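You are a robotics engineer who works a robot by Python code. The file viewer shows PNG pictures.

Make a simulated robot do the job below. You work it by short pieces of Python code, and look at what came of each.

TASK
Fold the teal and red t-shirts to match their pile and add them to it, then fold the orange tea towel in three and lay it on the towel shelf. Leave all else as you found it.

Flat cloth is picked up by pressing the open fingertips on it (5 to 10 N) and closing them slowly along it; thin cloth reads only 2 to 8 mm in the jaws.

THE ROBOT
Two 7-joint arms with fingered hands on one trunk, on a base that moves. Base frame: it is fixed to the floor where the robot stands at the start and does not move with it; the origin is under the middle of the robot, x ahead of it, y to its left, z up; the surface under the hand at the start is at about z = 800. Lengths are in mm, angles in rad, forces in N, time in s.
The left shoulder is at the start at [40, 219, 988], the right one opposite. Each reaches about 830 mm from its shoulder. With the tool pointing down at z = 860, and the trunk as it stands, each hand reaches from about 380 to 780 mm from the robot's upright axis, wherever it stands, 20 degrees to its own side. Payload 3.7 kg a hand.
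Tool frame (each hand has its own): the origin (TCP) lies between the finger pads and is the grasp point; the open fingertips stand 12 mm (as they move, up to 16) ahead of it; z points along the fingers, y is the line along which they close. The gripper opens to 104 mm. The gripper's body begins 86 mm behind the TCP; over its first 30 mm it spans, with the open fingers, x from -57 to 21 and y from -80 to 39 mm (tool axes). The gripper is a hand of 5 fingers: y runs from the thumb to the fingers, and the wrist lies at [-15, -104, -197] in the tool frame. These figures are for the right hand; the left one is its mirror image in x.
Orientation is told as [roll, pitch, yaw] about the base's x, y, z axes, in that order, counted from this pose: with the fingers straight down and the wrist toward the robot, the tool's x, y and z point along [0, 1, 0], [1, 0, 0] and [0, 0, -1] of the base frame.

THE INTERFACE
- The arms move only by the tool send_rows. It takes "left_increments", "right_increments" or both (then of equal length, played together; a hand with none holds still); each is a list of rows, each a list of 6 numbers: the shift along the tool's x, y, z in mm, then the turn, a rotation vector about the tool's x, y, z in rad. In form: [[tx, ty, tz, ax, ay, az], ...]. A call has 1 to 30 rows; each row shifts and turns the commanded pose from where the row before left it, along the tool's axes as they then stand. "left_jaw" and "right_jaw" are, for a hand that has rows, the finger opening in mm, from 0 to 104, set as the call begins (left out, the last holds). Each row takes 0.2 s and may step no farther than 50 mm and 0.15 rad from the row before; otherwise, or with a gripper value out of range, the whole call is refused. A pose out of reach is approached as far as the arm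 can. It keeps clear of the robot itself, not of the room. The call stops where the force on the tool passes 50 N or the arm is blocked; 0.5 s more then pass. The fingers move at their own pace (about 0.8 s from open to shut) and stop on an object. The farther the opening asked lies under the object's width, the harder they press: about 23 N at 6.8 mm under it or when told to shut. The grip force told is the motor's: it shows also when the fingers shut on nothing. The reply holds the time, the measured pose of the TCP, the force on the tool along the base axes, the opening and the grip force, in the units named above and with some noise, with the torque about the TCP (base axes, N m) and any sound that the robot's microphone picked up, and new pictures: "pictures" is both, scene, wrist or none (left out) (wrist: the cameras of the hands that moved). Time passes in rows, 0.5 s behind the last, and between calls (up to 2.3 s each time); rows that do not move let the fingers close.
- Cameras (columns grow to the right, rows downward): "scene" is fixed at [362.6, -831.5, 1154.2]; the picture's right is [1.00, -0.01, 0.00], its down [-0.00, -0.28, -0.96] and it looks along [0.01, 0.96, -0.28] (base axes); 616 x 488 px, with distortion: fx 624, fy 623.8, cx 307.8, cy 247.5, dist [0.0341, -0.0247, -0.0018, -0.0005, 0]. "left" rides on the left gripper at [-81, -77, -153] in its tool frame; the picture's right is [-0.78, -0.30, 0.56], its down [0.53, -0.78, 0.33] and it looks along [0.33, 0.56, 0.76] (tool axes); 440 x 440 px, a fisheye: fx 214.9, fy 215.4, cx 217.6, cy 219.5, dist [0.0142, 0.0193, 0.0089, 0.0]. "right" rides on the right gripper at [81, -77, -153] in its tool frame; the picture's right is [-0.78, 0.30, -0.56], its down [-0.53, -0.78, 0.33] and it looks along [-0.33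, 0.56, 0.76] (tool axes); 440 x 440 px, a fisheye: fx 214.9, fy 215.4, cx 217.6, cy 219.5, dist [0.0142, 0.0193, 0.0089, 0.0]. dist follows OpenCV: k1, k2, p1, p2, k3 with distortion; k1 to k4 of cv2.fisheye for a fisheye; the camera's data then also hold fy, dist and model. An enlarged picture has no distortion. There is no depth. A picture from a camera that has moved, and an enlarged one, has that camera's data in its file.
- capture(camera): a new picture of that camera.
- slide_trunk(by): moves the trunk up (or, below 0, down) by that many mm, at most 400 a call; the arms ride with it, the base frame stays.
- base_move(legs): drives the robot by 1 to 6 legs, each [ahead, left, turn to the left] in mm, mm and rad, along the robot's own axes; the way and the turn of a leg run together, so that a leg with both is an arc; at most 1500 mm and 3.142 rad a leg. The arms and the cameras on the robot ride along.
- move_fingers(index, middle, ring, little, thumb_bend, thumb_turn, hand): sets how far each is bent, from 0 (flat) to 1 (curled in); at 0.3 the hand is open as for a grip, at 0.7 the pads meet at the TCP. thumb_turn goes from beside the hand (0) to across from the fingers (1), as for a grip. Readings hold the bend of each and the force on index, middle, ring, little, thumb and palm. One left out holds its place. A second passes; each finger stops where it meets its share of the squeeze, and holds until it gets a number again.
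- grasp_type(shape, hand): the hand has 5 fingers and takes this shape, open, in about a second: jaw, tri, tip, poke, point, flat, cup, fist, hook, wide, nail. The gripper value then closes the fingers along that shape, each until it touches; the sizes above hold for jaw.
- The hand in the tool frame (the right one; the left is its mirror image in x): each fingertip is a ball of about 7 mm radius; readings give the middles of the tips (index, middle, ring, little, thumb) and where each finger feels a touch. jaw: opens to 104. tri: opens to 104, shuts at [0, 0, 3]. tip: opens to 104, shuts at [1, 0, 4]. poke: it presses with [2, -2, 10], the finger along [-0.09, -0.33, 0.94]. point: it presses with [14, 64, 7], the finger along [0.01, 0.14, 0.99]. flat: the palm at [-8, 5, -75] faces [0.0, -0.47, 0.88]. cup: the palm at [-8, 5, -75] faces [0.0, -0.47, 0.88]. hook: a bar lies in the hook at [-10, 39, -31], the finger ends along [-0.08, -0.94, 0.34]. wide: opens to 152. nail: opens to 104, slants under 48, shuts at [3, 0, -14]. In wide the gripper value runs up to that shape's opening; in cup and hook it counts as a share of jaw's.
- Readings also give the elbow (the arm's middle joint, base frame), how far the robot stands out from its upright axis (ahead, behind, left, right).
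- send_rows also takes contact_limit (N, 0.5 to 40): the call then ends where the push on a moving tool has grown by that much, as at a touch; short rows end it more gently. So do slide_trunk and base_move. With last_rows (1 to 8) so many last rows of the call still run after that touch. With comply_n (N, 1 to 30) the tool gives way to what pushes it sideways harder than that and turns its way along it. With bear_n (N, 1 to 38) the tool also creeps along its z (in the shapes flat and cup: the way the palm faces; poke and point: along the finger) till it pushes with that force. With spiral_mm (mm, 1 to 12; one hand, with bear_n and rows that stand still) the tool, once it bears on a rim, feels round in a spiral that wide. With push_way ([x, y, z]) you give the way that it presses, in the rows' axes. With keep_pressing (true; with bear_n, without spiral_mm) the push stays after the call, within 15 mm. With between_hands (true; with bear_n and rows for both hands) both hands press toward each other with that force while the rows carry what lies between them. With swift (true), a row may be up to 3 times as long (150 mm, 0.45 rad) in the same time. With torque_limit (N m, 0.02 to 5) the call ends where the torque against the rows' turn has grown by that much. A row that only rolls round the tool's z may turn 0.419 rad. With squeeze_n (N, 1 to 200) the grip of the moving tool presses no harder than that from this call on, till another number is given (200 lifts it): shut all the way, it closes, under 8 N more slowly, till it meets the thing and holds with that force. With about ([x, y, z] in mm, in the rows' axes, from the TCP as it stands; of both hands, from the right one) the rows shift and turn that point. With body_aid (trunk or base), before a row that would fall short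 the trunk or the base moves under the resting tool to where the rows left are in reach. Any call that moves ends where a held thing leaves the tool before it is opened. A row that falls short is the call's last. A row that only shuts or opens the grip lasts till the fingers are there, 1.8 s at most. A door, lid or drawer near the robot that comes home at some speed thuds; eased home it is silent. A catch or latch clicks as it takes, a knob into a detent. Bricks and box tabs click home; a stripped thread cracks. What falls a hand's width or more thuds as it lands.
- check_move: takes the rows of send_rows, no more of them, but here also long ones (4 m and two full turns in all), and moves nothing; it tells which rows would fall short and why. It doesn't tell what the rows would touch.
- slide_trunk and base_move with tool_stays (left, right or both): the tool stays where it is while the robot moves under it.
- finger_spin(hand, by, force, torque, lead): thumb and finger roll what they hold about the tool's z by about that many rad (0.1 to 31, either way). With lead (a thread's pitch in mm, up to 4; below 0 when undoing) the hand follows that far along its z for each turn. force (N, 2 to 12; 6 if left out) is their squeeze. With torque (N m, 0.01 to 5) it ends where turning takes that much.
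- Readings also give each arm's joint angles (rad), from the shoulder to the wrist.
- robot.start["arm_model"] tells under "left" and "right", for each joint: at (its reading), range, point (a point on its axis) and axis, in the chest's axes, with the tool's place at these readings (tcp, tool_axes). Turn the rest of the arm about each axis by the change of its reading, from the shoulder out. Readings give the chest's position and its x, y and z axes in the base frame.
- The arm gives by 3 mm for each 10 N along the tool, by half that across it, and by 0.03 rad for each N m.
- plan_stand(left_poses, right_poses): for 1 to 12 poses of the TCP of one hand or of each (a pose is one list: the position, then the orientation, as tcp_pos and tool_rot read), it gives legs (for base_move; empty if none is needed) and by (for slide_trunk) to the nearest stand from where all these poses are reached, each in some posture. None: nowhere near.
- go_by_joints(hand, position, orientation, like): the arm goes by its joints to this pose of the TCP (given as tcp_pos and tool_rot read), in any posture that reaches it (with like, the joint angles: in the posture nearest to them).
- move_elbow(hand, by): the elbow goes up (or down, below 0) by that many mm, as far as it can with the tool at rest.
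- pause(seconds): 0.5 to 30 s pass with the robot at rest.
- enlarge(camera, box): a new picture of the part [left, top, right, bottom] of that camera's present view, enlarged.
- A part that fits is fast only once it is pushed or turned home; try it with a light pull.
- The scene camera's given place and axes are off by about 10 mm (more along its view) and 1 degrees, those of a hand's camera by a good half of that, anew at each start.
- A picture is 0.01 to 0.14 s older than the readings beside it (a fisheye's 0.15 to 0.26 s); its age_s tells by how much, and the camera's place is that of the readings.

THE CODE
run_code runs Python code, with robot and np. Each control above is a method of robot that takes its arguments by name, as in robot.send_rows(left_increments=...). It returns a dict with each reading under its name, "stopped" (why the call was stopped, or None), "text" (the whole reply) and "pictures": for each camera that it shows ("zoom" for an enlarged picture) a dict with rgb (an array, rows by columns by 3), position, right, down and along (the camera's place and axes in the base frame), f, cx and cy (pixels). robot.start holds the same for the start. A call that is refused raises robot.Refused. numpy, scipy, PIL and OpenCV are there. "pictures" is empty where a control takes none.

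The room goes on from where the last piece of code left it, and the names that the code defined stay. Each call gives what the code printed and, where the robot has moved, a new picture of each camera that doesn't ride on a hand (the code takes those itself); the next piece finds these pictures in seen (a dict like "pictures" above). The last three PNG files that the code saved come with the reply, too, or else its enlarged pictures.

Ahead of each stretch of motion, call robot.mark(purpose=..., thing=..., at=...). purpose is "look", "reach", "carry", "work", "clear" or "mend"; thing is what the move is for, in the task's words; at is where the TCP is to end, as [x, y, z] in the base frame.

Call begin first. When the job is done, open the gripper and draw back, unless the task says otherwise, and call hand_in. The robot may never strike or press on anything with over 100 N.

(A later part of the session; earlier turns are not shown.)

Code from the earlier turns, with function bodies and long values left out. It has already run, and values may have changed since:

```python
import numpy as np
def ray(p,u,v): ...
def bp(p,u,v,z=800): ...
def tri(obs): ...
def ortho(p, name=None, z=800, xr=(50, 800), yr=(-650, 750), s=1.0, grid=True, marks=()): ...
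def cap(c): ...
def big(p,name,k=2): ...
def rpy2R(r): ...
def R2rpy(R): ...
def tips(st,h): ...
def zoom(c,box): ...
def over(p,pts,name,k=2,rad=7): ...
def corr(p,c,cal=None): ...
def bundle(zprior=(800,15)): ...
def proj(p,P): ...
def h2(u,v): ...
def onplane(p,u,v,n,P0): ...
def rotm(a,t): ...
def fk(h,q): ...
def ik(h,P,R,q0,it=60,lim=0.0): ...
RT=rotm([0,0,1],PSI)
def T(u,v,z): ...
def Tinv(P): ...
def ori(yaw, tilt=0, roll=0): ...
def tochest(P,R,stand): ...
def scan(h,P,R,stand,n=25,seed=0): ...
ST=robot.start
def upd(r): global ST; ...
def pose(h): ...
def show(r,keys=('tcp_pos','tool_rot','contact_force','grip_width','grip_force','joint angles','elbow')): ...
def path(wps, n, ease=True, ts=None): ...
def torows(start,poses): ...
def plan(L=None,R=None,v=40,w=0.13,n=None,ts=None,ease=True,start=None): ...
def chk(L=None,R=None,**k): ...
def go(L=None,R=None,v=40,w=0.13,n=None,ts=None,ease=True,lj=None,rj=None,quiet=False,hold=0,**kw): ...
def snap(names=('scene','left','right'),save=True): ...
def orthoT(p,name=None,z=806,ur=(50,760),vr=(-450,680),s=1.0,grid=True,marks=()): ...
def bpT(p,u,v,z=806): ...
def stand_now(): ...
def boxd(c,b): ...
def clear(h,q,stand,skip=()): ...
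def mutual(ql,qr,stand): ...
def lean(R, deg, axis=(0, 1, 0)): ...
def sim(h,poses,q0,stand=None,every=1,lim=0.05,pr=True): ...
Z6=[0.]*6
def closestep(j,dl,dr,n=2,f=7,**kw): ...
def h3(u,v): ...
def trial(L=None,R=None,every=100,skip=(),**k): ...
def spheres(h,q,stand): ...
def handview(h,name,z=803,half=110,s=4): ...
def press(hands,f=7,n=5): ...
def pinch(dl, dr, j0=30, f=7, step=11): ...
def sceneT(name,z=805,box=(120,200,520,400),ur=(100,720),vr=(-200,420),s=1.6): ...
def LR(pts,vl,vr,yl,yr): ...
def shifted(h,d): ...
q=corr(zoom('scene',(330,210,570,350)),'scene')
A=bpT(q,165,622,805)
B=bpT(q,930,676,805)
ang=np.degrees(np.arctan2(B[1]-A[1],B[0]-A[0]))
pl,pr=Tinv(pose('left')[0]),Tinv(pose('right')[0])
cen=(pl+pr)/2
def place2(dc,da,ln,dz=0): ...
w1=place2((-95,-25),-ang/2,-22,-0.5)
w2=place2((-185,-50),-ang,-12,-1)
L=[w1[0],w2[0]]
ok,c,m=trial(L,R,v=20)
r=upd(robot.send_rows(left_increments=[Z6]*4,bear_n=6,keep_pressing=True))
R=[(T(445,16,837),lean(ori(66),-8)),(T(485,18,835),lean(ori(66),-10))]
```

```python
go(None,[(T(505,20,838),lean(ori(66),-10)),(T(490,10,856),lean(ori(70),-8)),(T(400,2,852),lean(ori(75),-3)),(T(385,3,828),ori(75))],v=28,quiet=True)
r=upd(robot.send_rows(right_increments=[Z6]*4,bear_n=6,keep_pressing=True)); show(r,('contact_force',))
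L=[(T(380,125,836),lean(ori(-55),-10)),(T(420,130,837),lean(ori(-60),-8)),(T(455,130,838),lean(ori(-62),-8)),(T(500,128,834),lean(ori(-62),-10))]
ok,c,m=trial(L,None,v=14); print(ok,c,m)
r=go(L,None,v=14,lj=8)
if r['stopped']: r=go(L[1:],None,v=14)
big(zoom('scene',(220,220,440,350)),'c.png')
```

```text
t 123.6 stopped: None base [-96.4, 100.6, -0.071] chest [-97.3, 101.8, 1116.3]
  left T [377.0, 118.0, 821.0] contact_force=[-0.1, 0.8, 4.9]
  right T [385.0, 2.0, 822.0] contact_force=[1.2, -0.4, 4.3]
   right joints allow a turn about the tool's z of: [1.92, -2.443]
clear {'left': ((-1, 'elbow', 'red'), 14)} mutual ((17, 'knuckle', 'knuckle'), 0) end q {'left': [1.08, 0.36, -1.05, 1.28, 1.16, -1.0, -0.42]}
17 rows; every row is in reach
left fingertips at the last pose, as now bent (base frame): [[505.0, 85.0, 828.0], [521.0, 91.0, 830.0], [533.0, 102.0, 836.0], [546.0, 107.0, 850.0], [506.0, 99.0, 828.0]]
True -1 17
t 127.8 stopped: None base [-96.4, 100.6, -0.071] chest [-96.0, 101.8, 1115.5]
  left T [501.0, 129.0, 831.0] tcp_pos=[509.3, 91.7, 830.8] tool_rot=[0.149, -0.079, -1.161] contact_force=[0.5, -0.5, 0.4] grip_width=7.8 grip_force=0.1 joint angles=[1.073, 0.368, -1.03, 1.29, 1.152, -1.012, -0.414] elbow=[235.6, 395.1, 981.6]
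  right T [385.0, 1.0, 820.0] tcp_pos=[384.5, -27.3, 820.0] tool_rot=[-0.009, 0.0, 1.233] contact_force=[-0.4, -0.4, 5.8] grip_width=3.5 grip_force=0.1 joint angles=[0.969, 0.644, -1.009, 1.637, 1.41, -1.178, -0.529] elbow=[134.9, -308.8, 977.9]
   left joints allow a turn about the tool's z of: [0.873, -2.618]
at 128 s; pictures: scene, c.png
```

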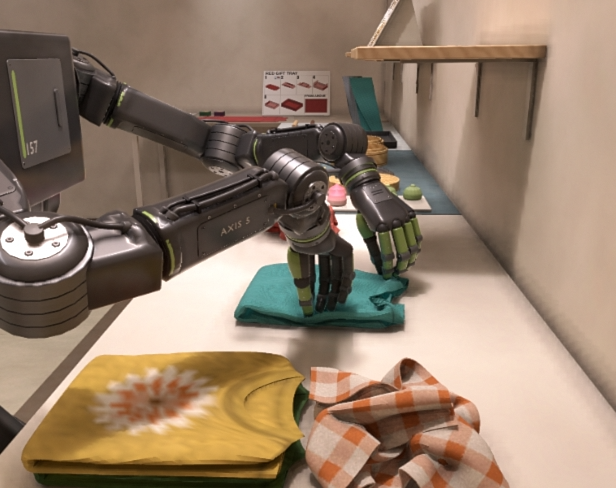

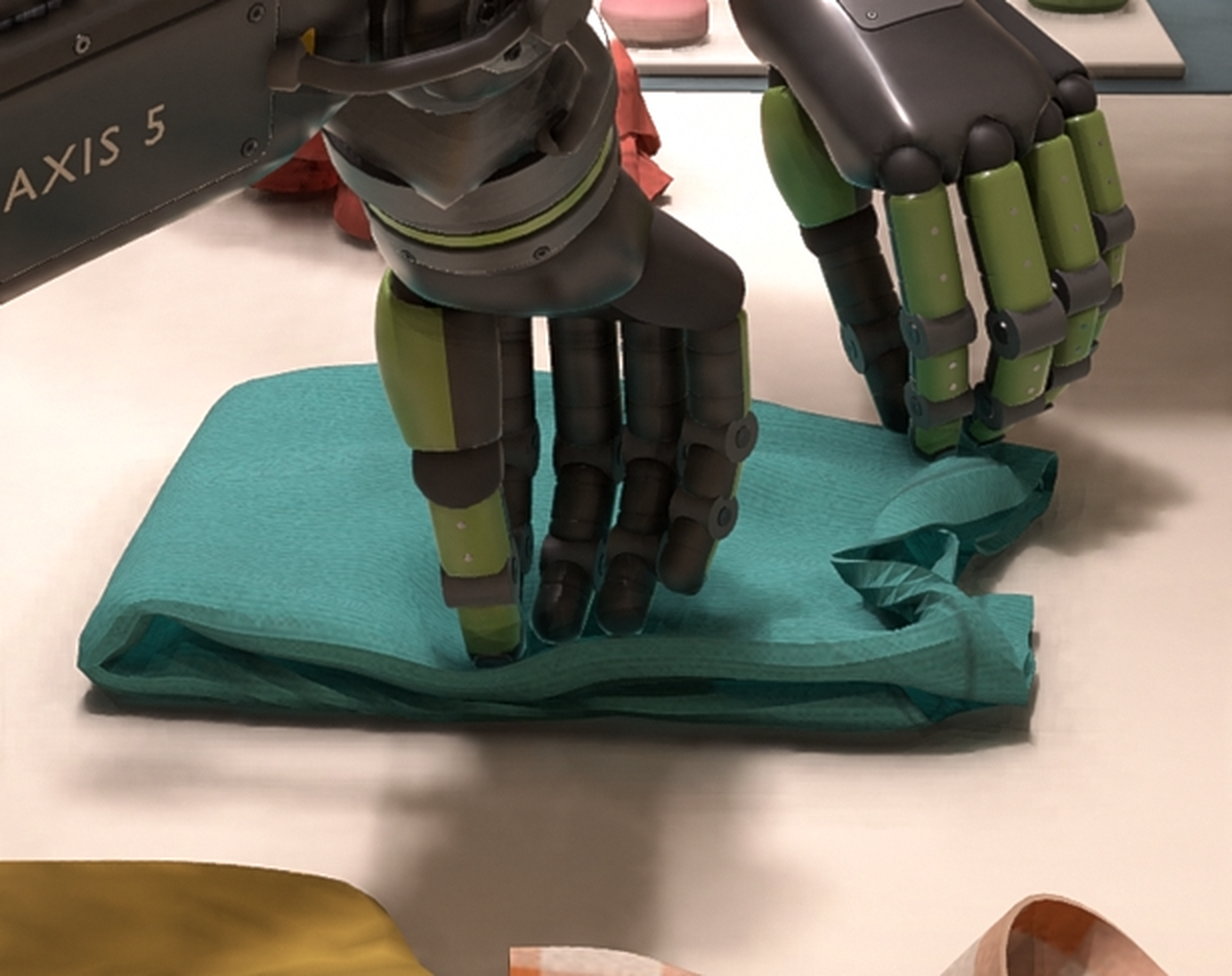

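```python
L=[(T(520,127,838),lean(ori(-62),-10)),(T(500,115,862),lean(ori(-58),-10)),(T(445,75,858),lean(ori(-52),-6)),(T(440,66,836),lean(ori(-50),-5))]
R=[(T(380,0,845),ori(77)),(T(345,-2,855),ori(82)),(T(320,0,848),ori(88)),(T(315,2,830),ori(90))]
ok,c,m=trial(L,R,v=25,ts=[0,1,2,3.3,4.3]); print(ok,c,m)
if ok and m>5:
    r=go(L,R,v=25,ts=[0,1,2,3.3,4.3],quiet=True)
    if not r['stopped']:
        r=upd(robot.send_rows(right_increments=[Z6]*5,bear_n=6,keep_pressing=True)); show(r,('contact_force',))
        go([(T(480,62,834),lean(ori(-50),-6)),(T(535,58,831),lean(ori(-50),-10))],None,v=14)
    big(zoom('scene',(220,220,440,350)),'c.png');big(zoom('left',(120,130,400,410)),'a.png')
```

```text
clear {'left': ((-15, 'elbow', 'red'), 12), 'right': ((71, 'elbow', 'pile'), 0)} mutual ((14, 'cam', 'knuckle'), 13) end q {'left': [1.04, 0.3, -1.1, 1.52, 0.87, -1.13, 0.15], 'right': [0.93, 0.73, -1.01, 1.83, 1.53, -1.26, -0.67]}
14 rows; every row is in reach
left fingertips at the last pose, as now bent (base frame): [[445.0, 21.0, 833.0], [459.0, 31.0, 834.0], [472.0, 40.0, 839.0], [484.0, 47.0, 852.0], [436.0, 43.0, 833.0]]
right fingertips at the last pose, as now bent (base frame): [[309.0, -13.0, 825.0], [327.0, -13.0, 825.0], [342.0, -14.0, 828.0], [358.0, -13.0, 840.0], [314.0, -31.0, 826.0]]
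True -15 14
t 133.2 stopped: None base [-96.4, 100.6, -0.071] chest [-95.9, 101.6, 1115.8]
  left T [439.0, 66.0, 836.0] contact_force=[-0.2, -0.2, -0.1]
  right T [316.0, 3.0, 820.0] contact_force=[0.8, -1.1, 3.4]
   right joints allow a turn about the tool's z of: [1.92, -1.92]
t 135.7 stopped: None base [-96.4, 100.6, -0.071] chest [-96.0, 101.3, 1115.8]
  left T [535.0, 56.0, 832.0] tcp_pos=[538.1, 16.5, 832.0] tool_rot=[0.135, -0.114, -0.958] contact_force=[-0.5, 0.0, -0.5] grip_width=7.8 grip_force=0.1 joint angles=[1.133, 0.134, -1.072, 1.061, 0.935, -0.93, -0.134] elbow=[248.7, 322.9, 988.6]
  right T [315.0, 2.0, 819.0] tcp_pos=[314.5, -21.2, 819.1] tool_rot=[0.005, -0.003, 1.496] contact_force=[-1.0, -0.7, 5.6] grip_width=3.5 grip_force=0.0 joint angles=[0.904, 0.717, -1.002, 1.813, 1.517, -1.25, -0.686] elbow=[113.9, -328.0, 970.3]
   left joints allow a turn about the tool's z of: [0.698, -1.745]
at 136 s; pictures: scene, c.png, a.png
```

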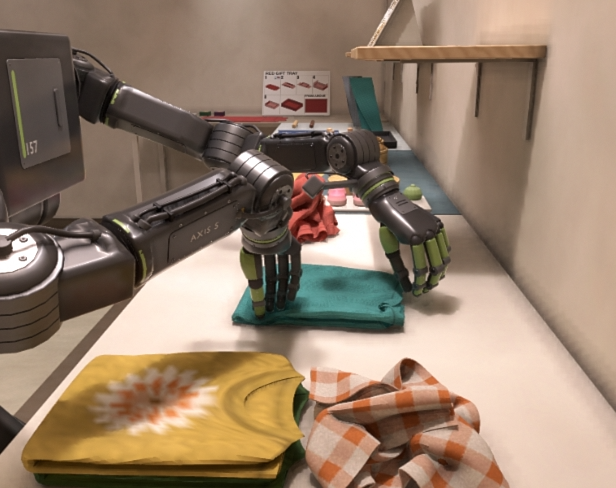

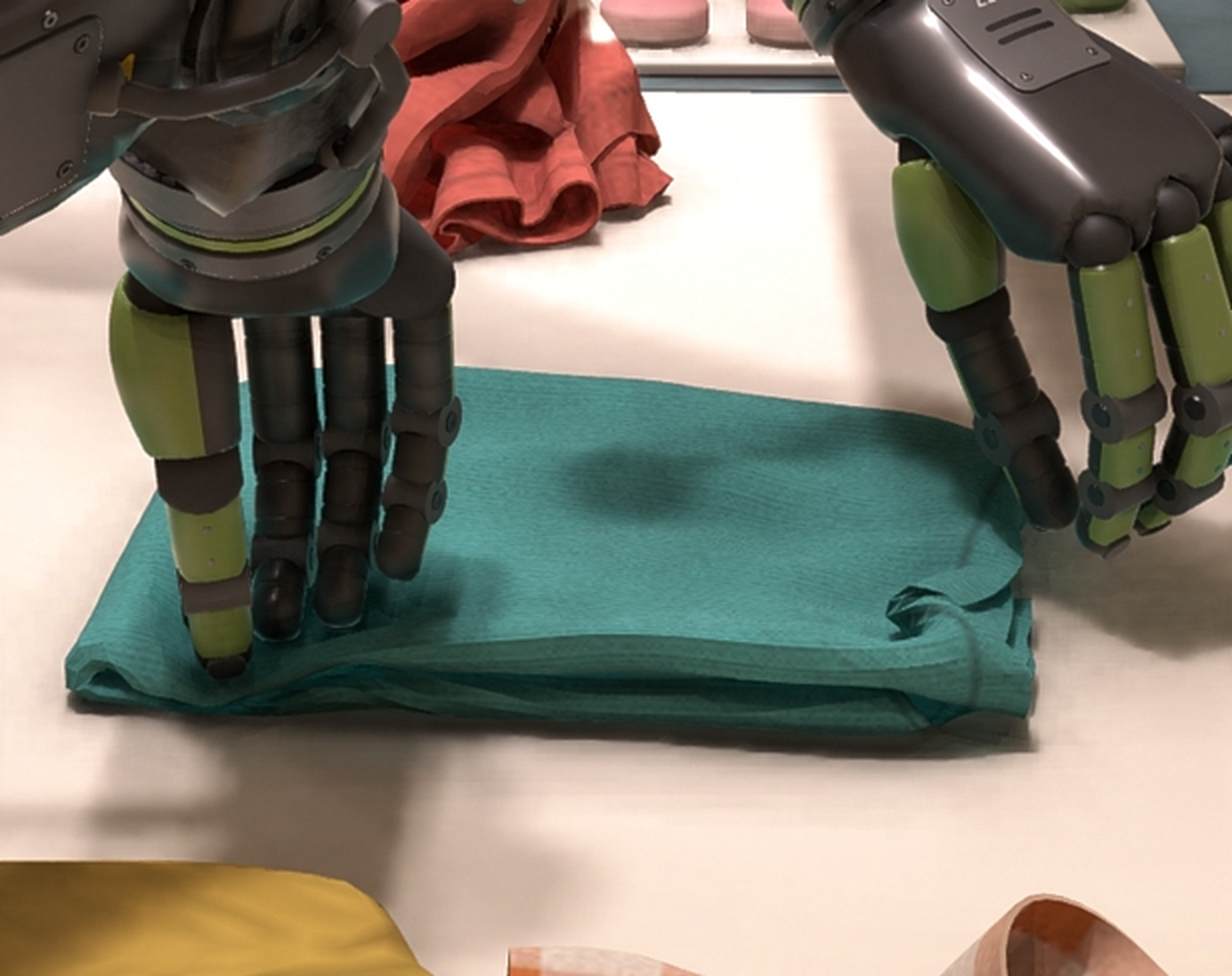

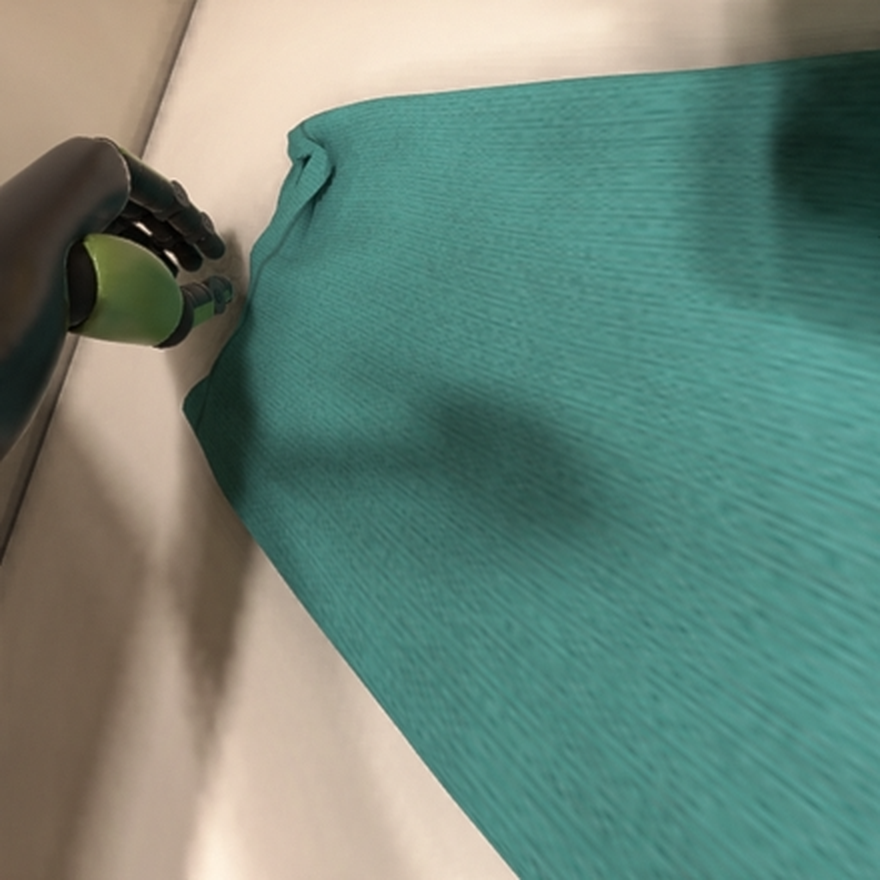

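```python
def leanu(R,deg): return rotm(RT@np.array([1.,0,0]),-np.radians(deg))@R   # +deg: top of the hand toward +v (left)
L=[(T(520,52,862),lean(ori(-58),-8)),(T(462,22,868),ori(-78))]
R=[(T(313,0,848),ori(90)),(T(305,0,866),ori(90))]
ok,c,m=trial(L,R,v=25,ts=[0,1,2.2]); print(ok,c,m)
robot.mark(purpose='reach',thing='folded teal t-shirt, right edge',at=L[-1][0].tolist())
if ok:
    go(L,R,v=25,ts=[0,1,2.2],lj=60,rj=56,quiet=True)
    r=upd(robot.base_move(legs=[[-8,-140,0]],tool_stays='both')); show(r)
    V=snap(save=False); orthoT(V['left'],'a.png',z=812,ur=(100,620),vr=(-300,220),s=1.7); orthoT(V['right'],'b.png',z=812,ur=(100,620),vr=(-300,220),s=1.7);big(zoom('scene',(200,210,440,370)),'c.png')
```

```text
clear {'left': ((13, 'wrist', 'shelf'), 6), 'right': ((66, 'elbow', 'pile'), 0)} mutual ((32, 'cam', 'knuckle'), 0) end q {'left': [1.22, 0.06, -1.03, 1.0, 1.35, -1.24, -0.61], 'right': [0.97, 0.75, -0.97, 1.9, 1.57, -1.31, -0.6]}
8 rows; every row is in reach
left fingertips at the last pose, as now bent (base frame): [[458.0, -23.0, 864.0], [475.0, -20.0, 864.0], [491.0, -19.0, 868.0], [506.0, -19.0, 880.0], [461.0, 1.0, 865.0]]
right fingertips at the last pose, as now bent (base frame): [[299.0, -14.0, 860.0], [316.0, -15.0, 860.0], [332.0, -15.0, 864.0], [348.0, -15.0, 876.0], [304.0, -31.0, 861.0]]
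True 13 32
t 141.8 stopped: None base [-118.6, -36.0, -0.076] chest [-112.2, -36.9, 1115.0]
  left T [463.0, 24.0, 869.0] tcp_pos=[463.4, -10.0, 868.7] tool_rot=[0.0, -0.006, -1.432] contact_force=[0.9, -0.2, -0.4] grip_width=59.0 grip_force=0.0 joint angles=[1.148, 0.38, -0.927, 1.18, 1.452, -1.339, -0.757] elbow=[224.2, 261.1, 1003.5]
  right T [305.0, 2.0, 864.0] tcp_pos=[304.2, -20.8, 863.8] tool_rot=[-0.001, 0.001, 1.497] contact_force=[-0.3, -0.3, -0.1] grip_width=57.5 grip_force=0.0 joint angles=[1.061, 0.353, -1.089, 1.733, 1.354, -1.299, -0.377] elbow=[170.9, -368.8, 973.7]
at 142 s; pictures: scene, a.png, b.png, c.png
```

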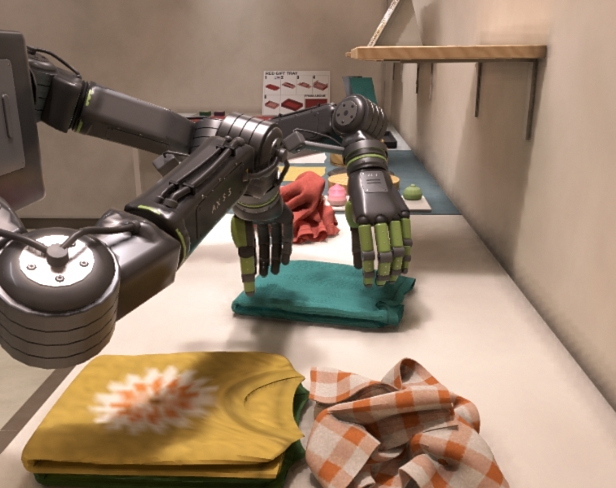

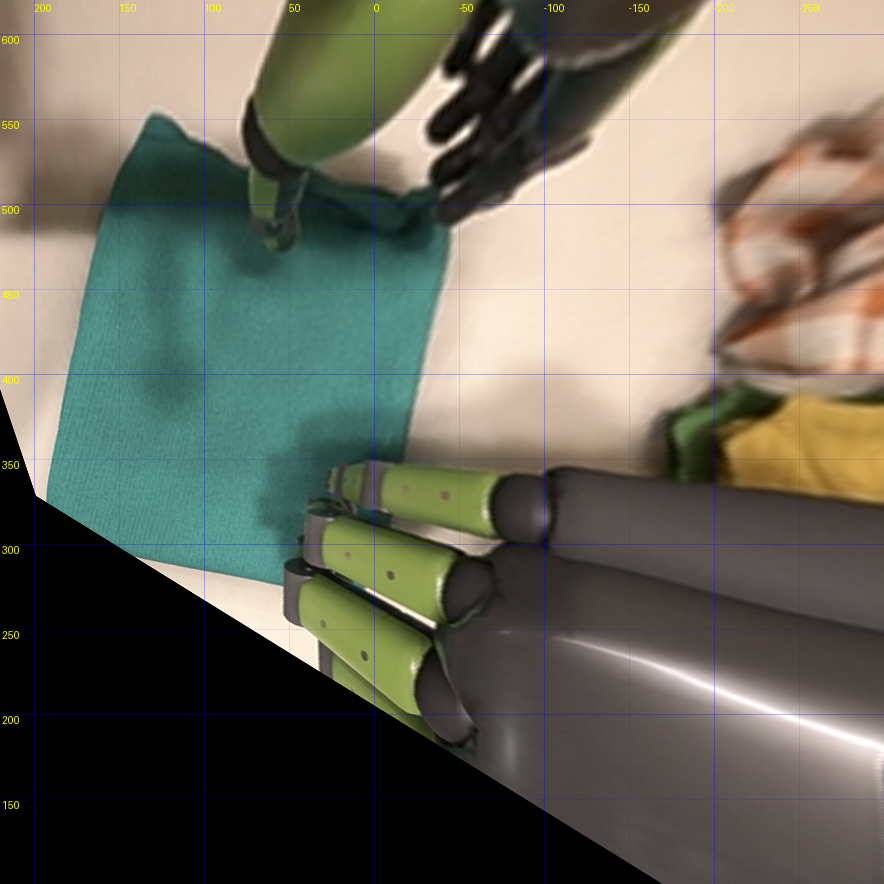

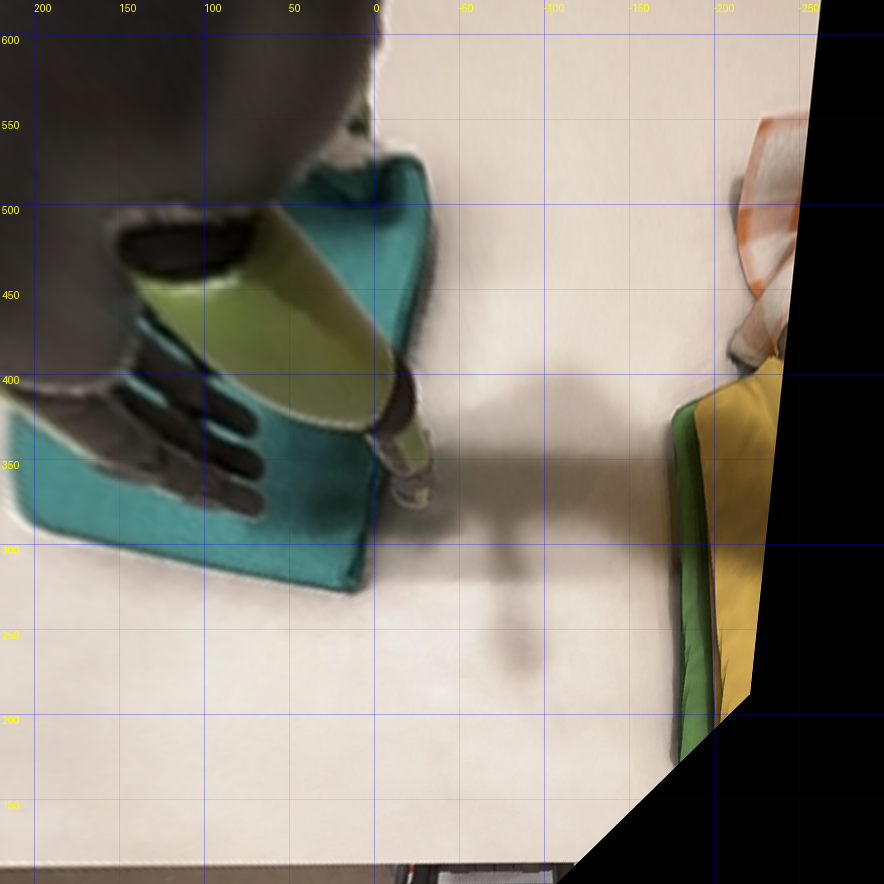

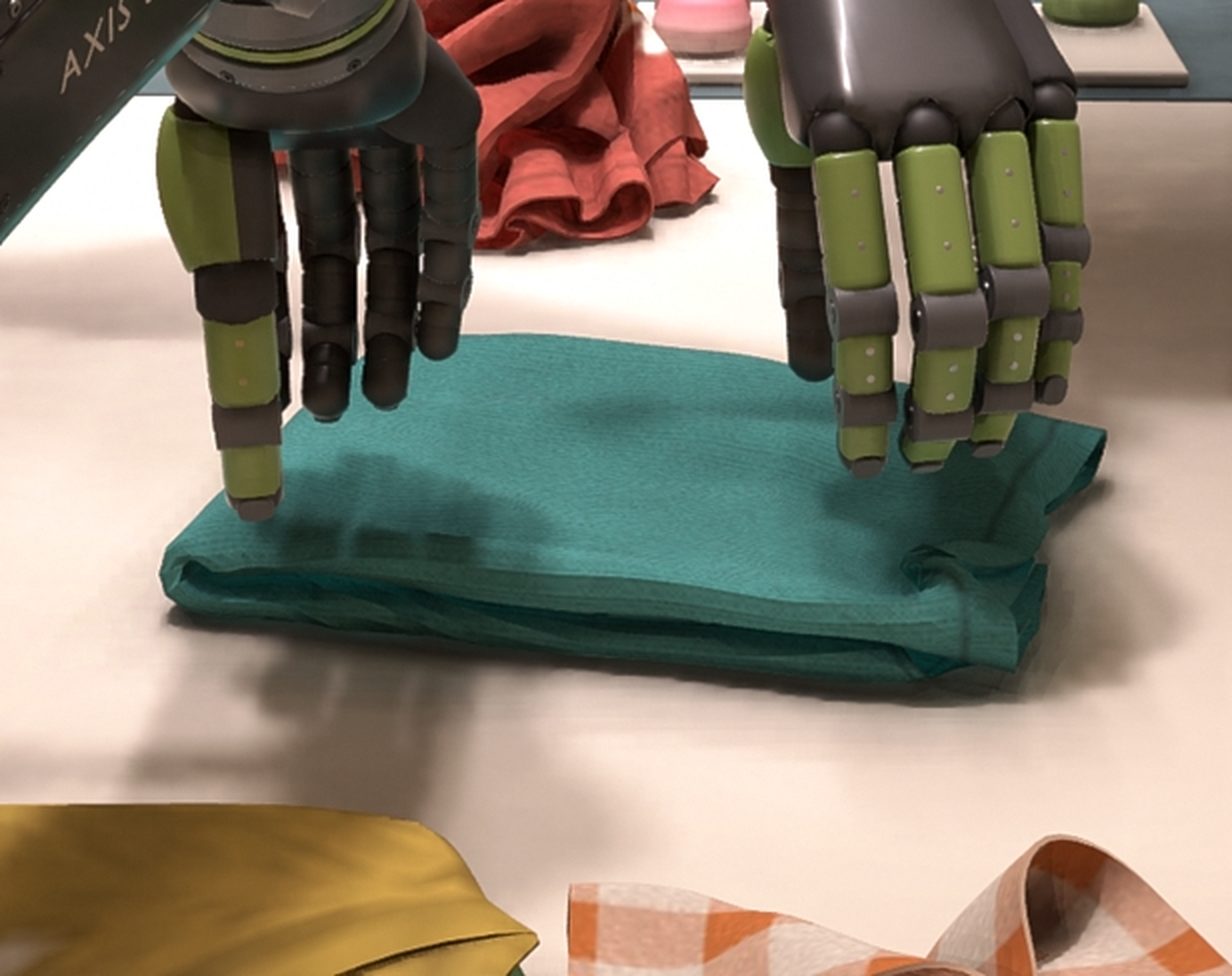

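```python
L=[(T(459.5,-4.5,850),ori(-100,-5)),(T(459.5,-4.5,822),ori(-101,-5))]
R=[(T(310,23.5,850),ori(80,5)),(T(310,23.5,822),ori(79,5))]
ok,c,m=trial(L,R,v=15,ts=[0,1.3,2.3]); print(ok,c,m)
if ok and m>0:
    go(L,R,v=15,ts=[0,1.3,2.3],quiet=True)
    robot.mark(purpose='work',thing='folded teal t-shirt: pinch all layers',at=T(459,-4,816).tolist())
    r=press(('left','right'),f=8,n=5); show(r,('contact_force','ft_torque','grip_width'))
    print(np.round(tips(ST,'left')[:,2]-7,1),np.round(tips(ST,'right')[:,2]-7,1))
    big(zoom('left',(140,160,320,340)),'a.png');big(zoom('right',(120,160,300,340)),'b.png');big(zoom('scene',(220,220,440,350)),'c.png')
```

```text
clear {'left': ((13, 'wrist', 'shelf'), 0), 'right': ((37, 'elbow', 'pile'), 7)} mutual ((29, 'cam', 'knuckle'), 2) end q {'left': [1.21, 0.17, -1.01, 0.81, 1.5, -1.47, -1.24], 'right': [0.93, 0.35, -1.12, 1.75, 1.15, -1.12, -0.21]}
8 rows; every row is in reach
left fingertips at the last pose, as now bent (base frame): [[443.0, -72.0, 814.0], [459.0, -77.0, 814.0], [474.0, -82.0, 818.0], [488.0, -90.0, 830.0], [468.0, -2.0, 822.0]]
right fingertips at the last pose, as now bent (base frame): [[315.0, 34.0, 822.0], [332.0, 30.0, 822.0], [347.0, 25.0, 825.0], [362.0, 23.0, 838.0], [302.0, -36.0, 816.0]]
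True 13 29
t 144.9 stopped: None base [-118.7, -35.8, -0.076] chest [-115.5, -37.5, 1115.9]
  left T [458.0, -5.0, 813.0] contact_force=[1.2, -0.5, 8.5] ft_torque=[-0.2, 0.11, 0.03] grip_width=59.8
  right T [311.0, 24.0, 817.0] contact_force=[-0.9, 0.4, 6.5] ft_torque=[0.24, -0.16, 0.03] grip_width=56.4
   left joints allow a turn about the tool's z of: [0.175, -1.92] | right joints allow a turn about the tool's z of: [1.745, -1.92]
[800.3 799.3 803.4 815.  806.1] [809.5 809.4 813.6 826.7 803.2]
at 145 s; pictures: scene, a.png, b.png, c.png
```

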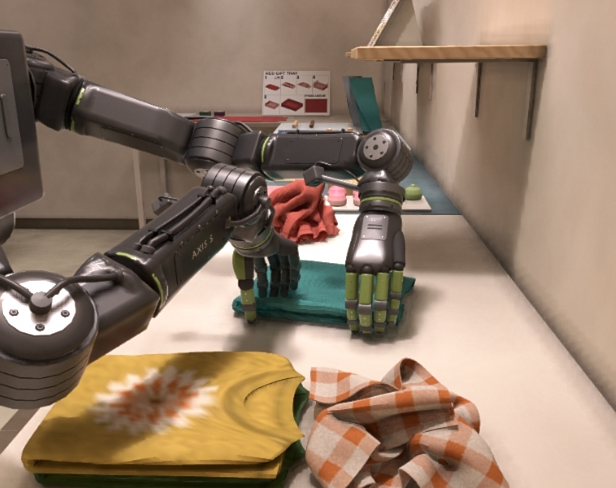

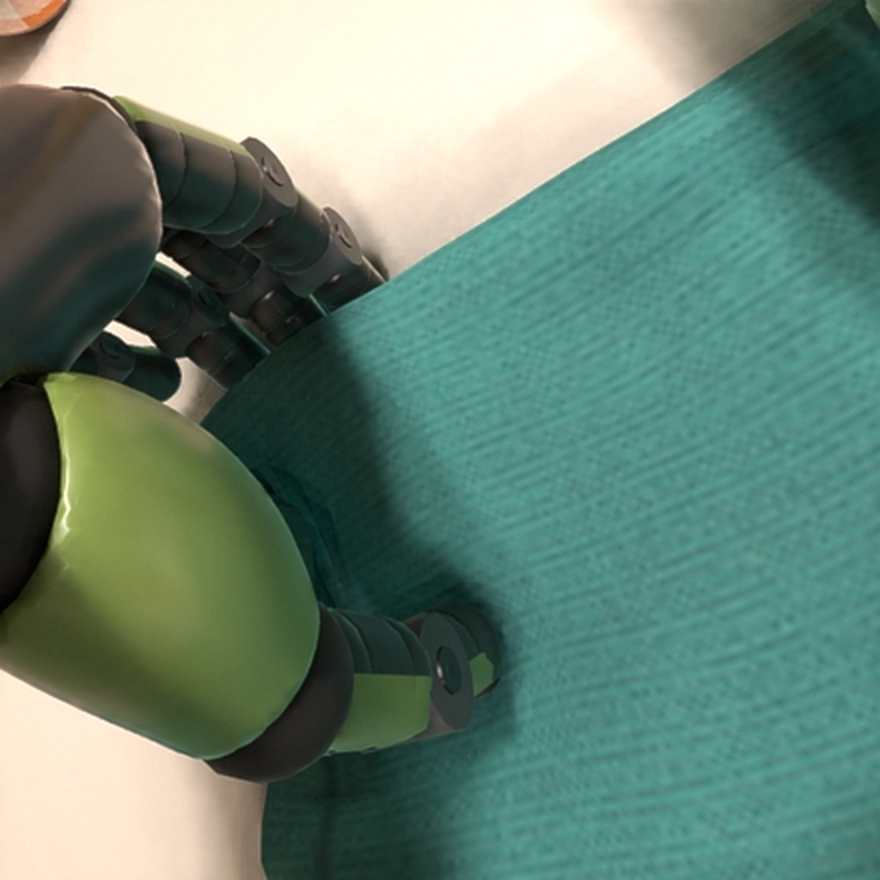

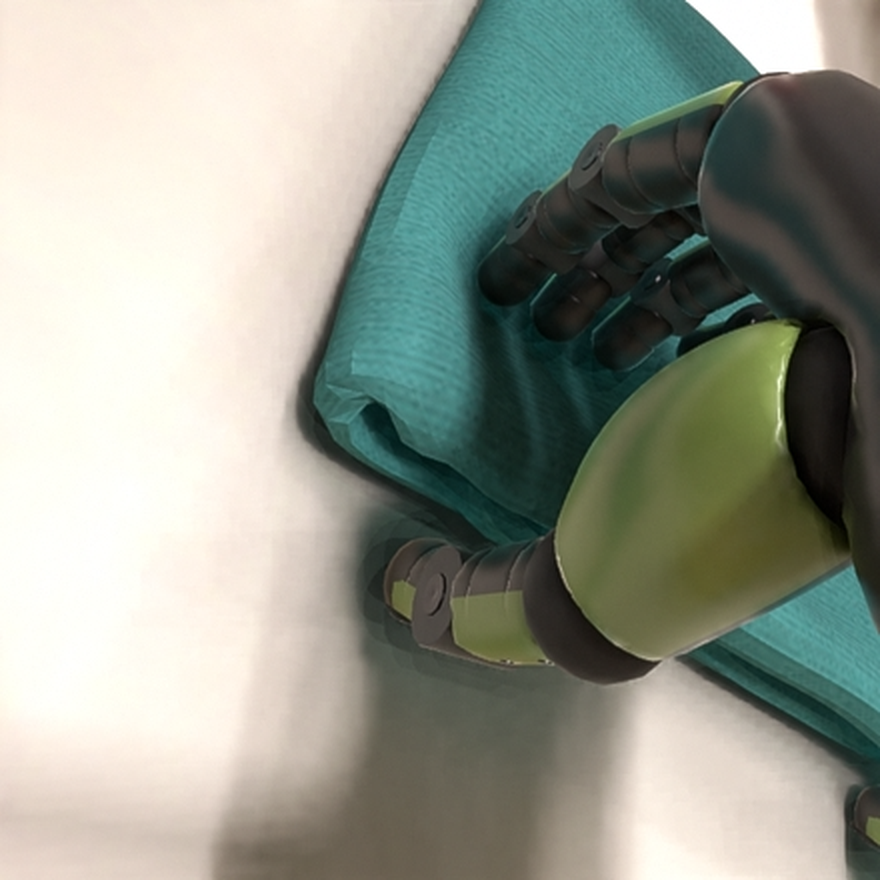

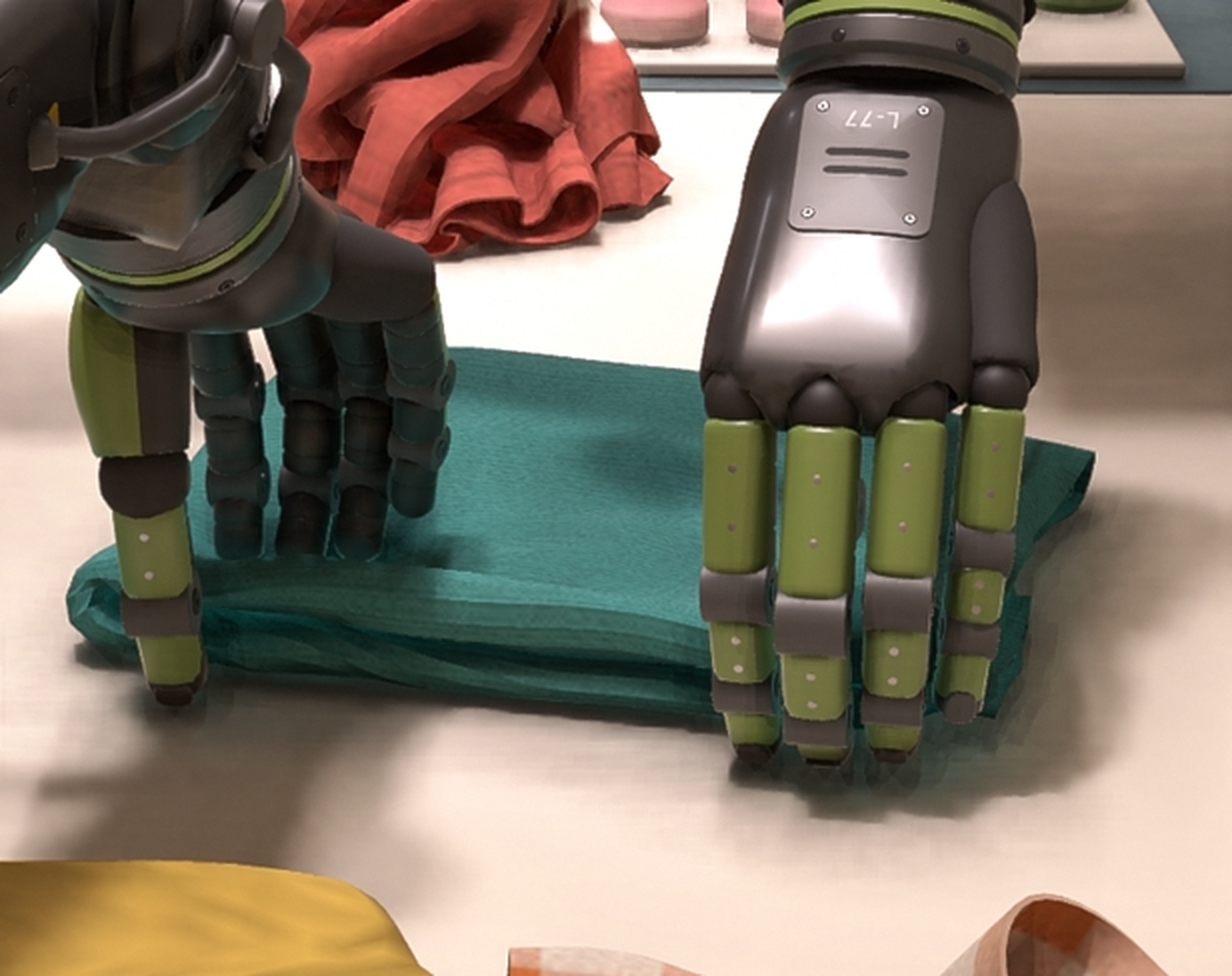

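```python
def cstep(j,tl=0,tr=0,dl=0,dr=0,n=2,f=7,hands=('left','right'),**kw):
    a={}
    if 'left' in hands: a.update(left_increments=[[0,dl/n,0,-np.radians(tl)/n,0,0]]*n,left_jaw=j)
    if 'right' in hands: a.update(right_increments=[[0,dr/n,0,-np.radians(tr)/n,0,0]]*n,right_jaw=j)
    r=upd(robot.send_rows(**a,bear_n=f,**kw))
    print(j,[(h[0],r[h+'_contact_force'][2],r[h+'_ft_torque'][:2],r[h+'_grip_width'],r[h+'_grip_force'],np.round(tips(ST,h)[[0,1,4],2]-7,1).tolist()) for h in hands],r['stopped']); return r
cstep(48,0,3.5);cstep(36,-1,2.5);cstep(25,-1.5,2)
big(zoom('left',(140,160,320,340)),'a.png');big(zoom('right',(120,160,300,340)),'b.png');big(zoom('scene',(220,220,440,350)),'c.png')
```

```text
48 [('l', 5.2, [0.03, -0.01], 42.4, 10.6, [800.5, 799.9, 806.2]), ('r', 6.8, [-0.01, 0.02], 44.4, 0.1, [810.8, 812.2, 803.9])] None
36 [('l', 7.0, [0.05, 0.05], 28.7, 0.9, [801.4, 802.1, 805.6]), ('r', 4.6, [0.06, -0.11], 31.4, 8.5, [809.9, 810.3, 808.8])] None
25 [('l', 8.3, [0.07, 0.0], 21.2, 3.5, [801.2, 801.6, 807.4]), ('r', 7.0, [0.07, -0.09], 21.2, 1.9, [810.0, 809.9, 806.5])] None
at 148 s; pictures: scene, a.png, b.png, c.png
```

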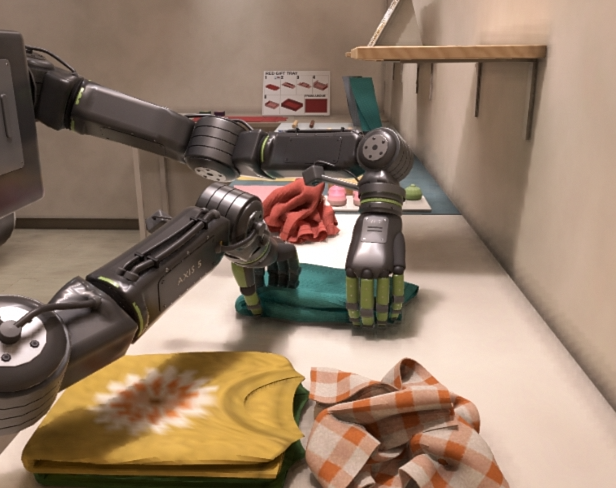

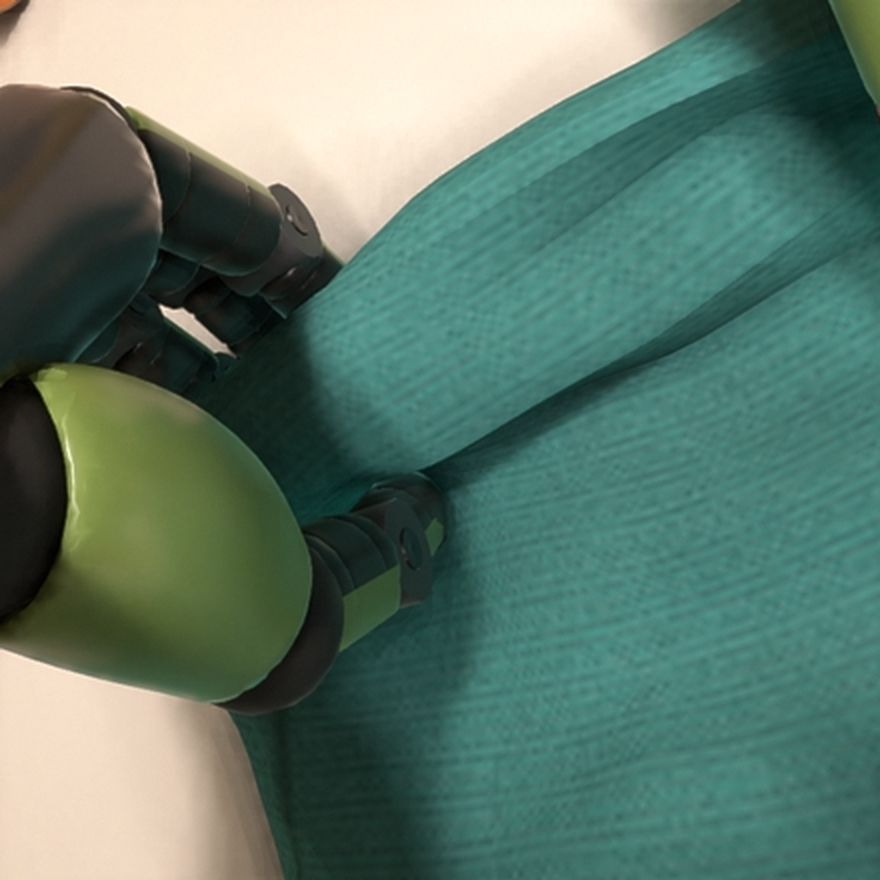

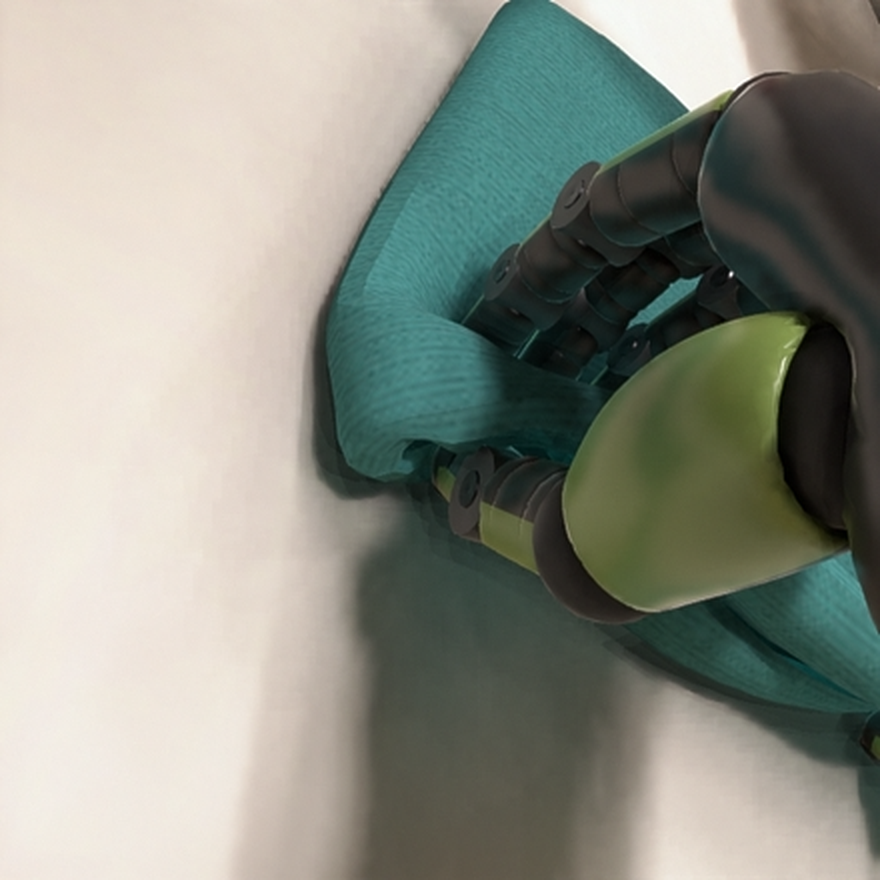

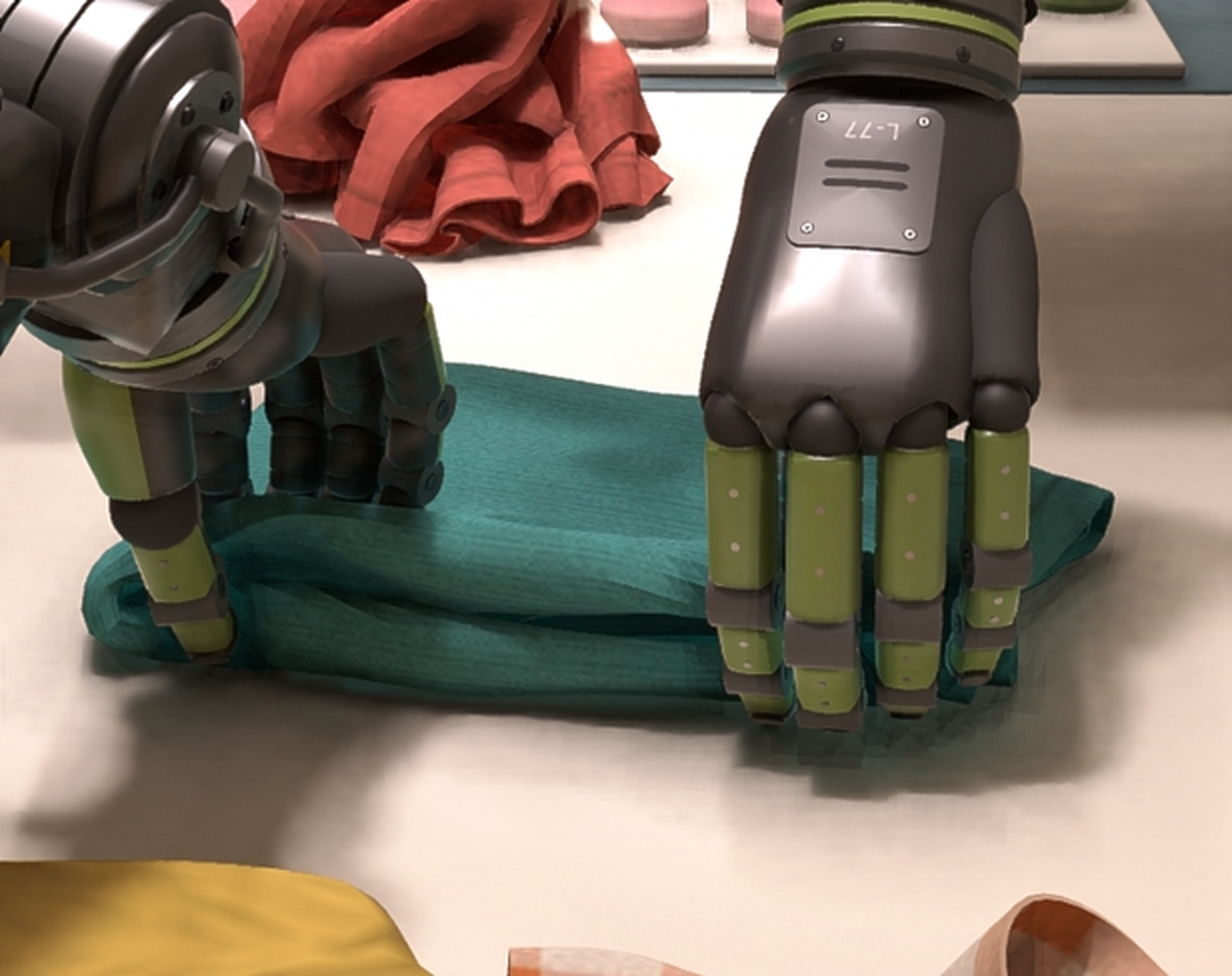

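```python
cstep(12,-1,1);cstep(0,0,0,f=5,squeeze_n=18)
print(Tinv(pose('left')[0]),Tinv(pose('right')[0]))
pl,pr=Tinv(pose('left')[0]),Tinv(pose('right')[0]); D0=np.linalg.norm(pl[:2]-pr[:2]); print(D0)
def pair(c,ang,z,d=None):
    e=np.array([np.cos(np.radians(ang)),np.sin(np.radians(ang))]); d=d or D0
    a=np.array(c)+e*d/2; b=np.array(c)-e*d/2
    return T(a[0],a[1],z),T(b[0],b[1],z)
c0=(pl+pr)[:2]/2
a1,b1=pair(c0+[-3,3],-10,850); a2,b2=pair(c0+[-25,0],-7,905)
L=[(a1,ori(-100,-6)),(a2,lean(ori(-95,-3),-5))]; R=[(b1,ori(80,11)),(b2,ori(83,6))]
ok,c,m=trial(L,R,v=18); print(ok,c,m)
robot.mark(purpose='carry',thing='folded teal t-shirt to the pile',at=T(340,-225,865).tolist())
if ok and c>5:
    go(L,R,v=18)
    big(zoom('left',(100,130,380,410)),'a.png');big(zoom('right',(60,130,340,410)),'b.png');big(zoom('scene',(190,160,450,360)),'c.png')
```

```text
12 [('l', 6.7, [0.04, 0.0], 14.4, 12.0, [801.7, 801.7, 808.0]), ('r', 7.0, [0.13, -0.1], 16.9, 16.0, [809.7, 809.3, 805.6])] None
0 [('l', 4.4, [0.06, -0.01], 9.9, 18.6, [802.4, 801.5, 807.8]), ('r', 6.8, [0.13, -0.1], 12.2, 17.5, [809.2, 809.1, 806.8])] None
[460.00748342  -4.62225026 815.        ] [310.77618505  23.99714156 816.8       ]
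151.9508144104532
clear {'left': ((-5, 'wrist', 'shelf'), 7), 'right': ((20, 'elbow', 'pile'), 0)} mutual ((23, 'cam', 'knuckle'), 7) end q {'left': [1.21, 0.33, -0.93, 1.24, 1.48, -1.49, -0.92], 'right': [1.05, 0.37, -1.05, 1.88, 1.28, -1.25, -0.14]}
8 rows; every row is in reach
left fingertips at the last pose, as now bent (base frame): [[425.0, -43.0, 896.0], [443.0, -44.0, 898.0], [460.0, -41.0, 904.0], [474.0, -47.0, 917.0], [435.0, -21.0, 900.0]]
right fingertips at the last pose, as now bent (base frame): [[283.0, 11.0, 898.0], [300.0, 9.0, 898.0], [316.0, 1.0, 901.0], [330.0, -3.0, 913.0], [285.0, -10.0, 899.0]]
True -5 23
at 150 s; pictures: scene
```

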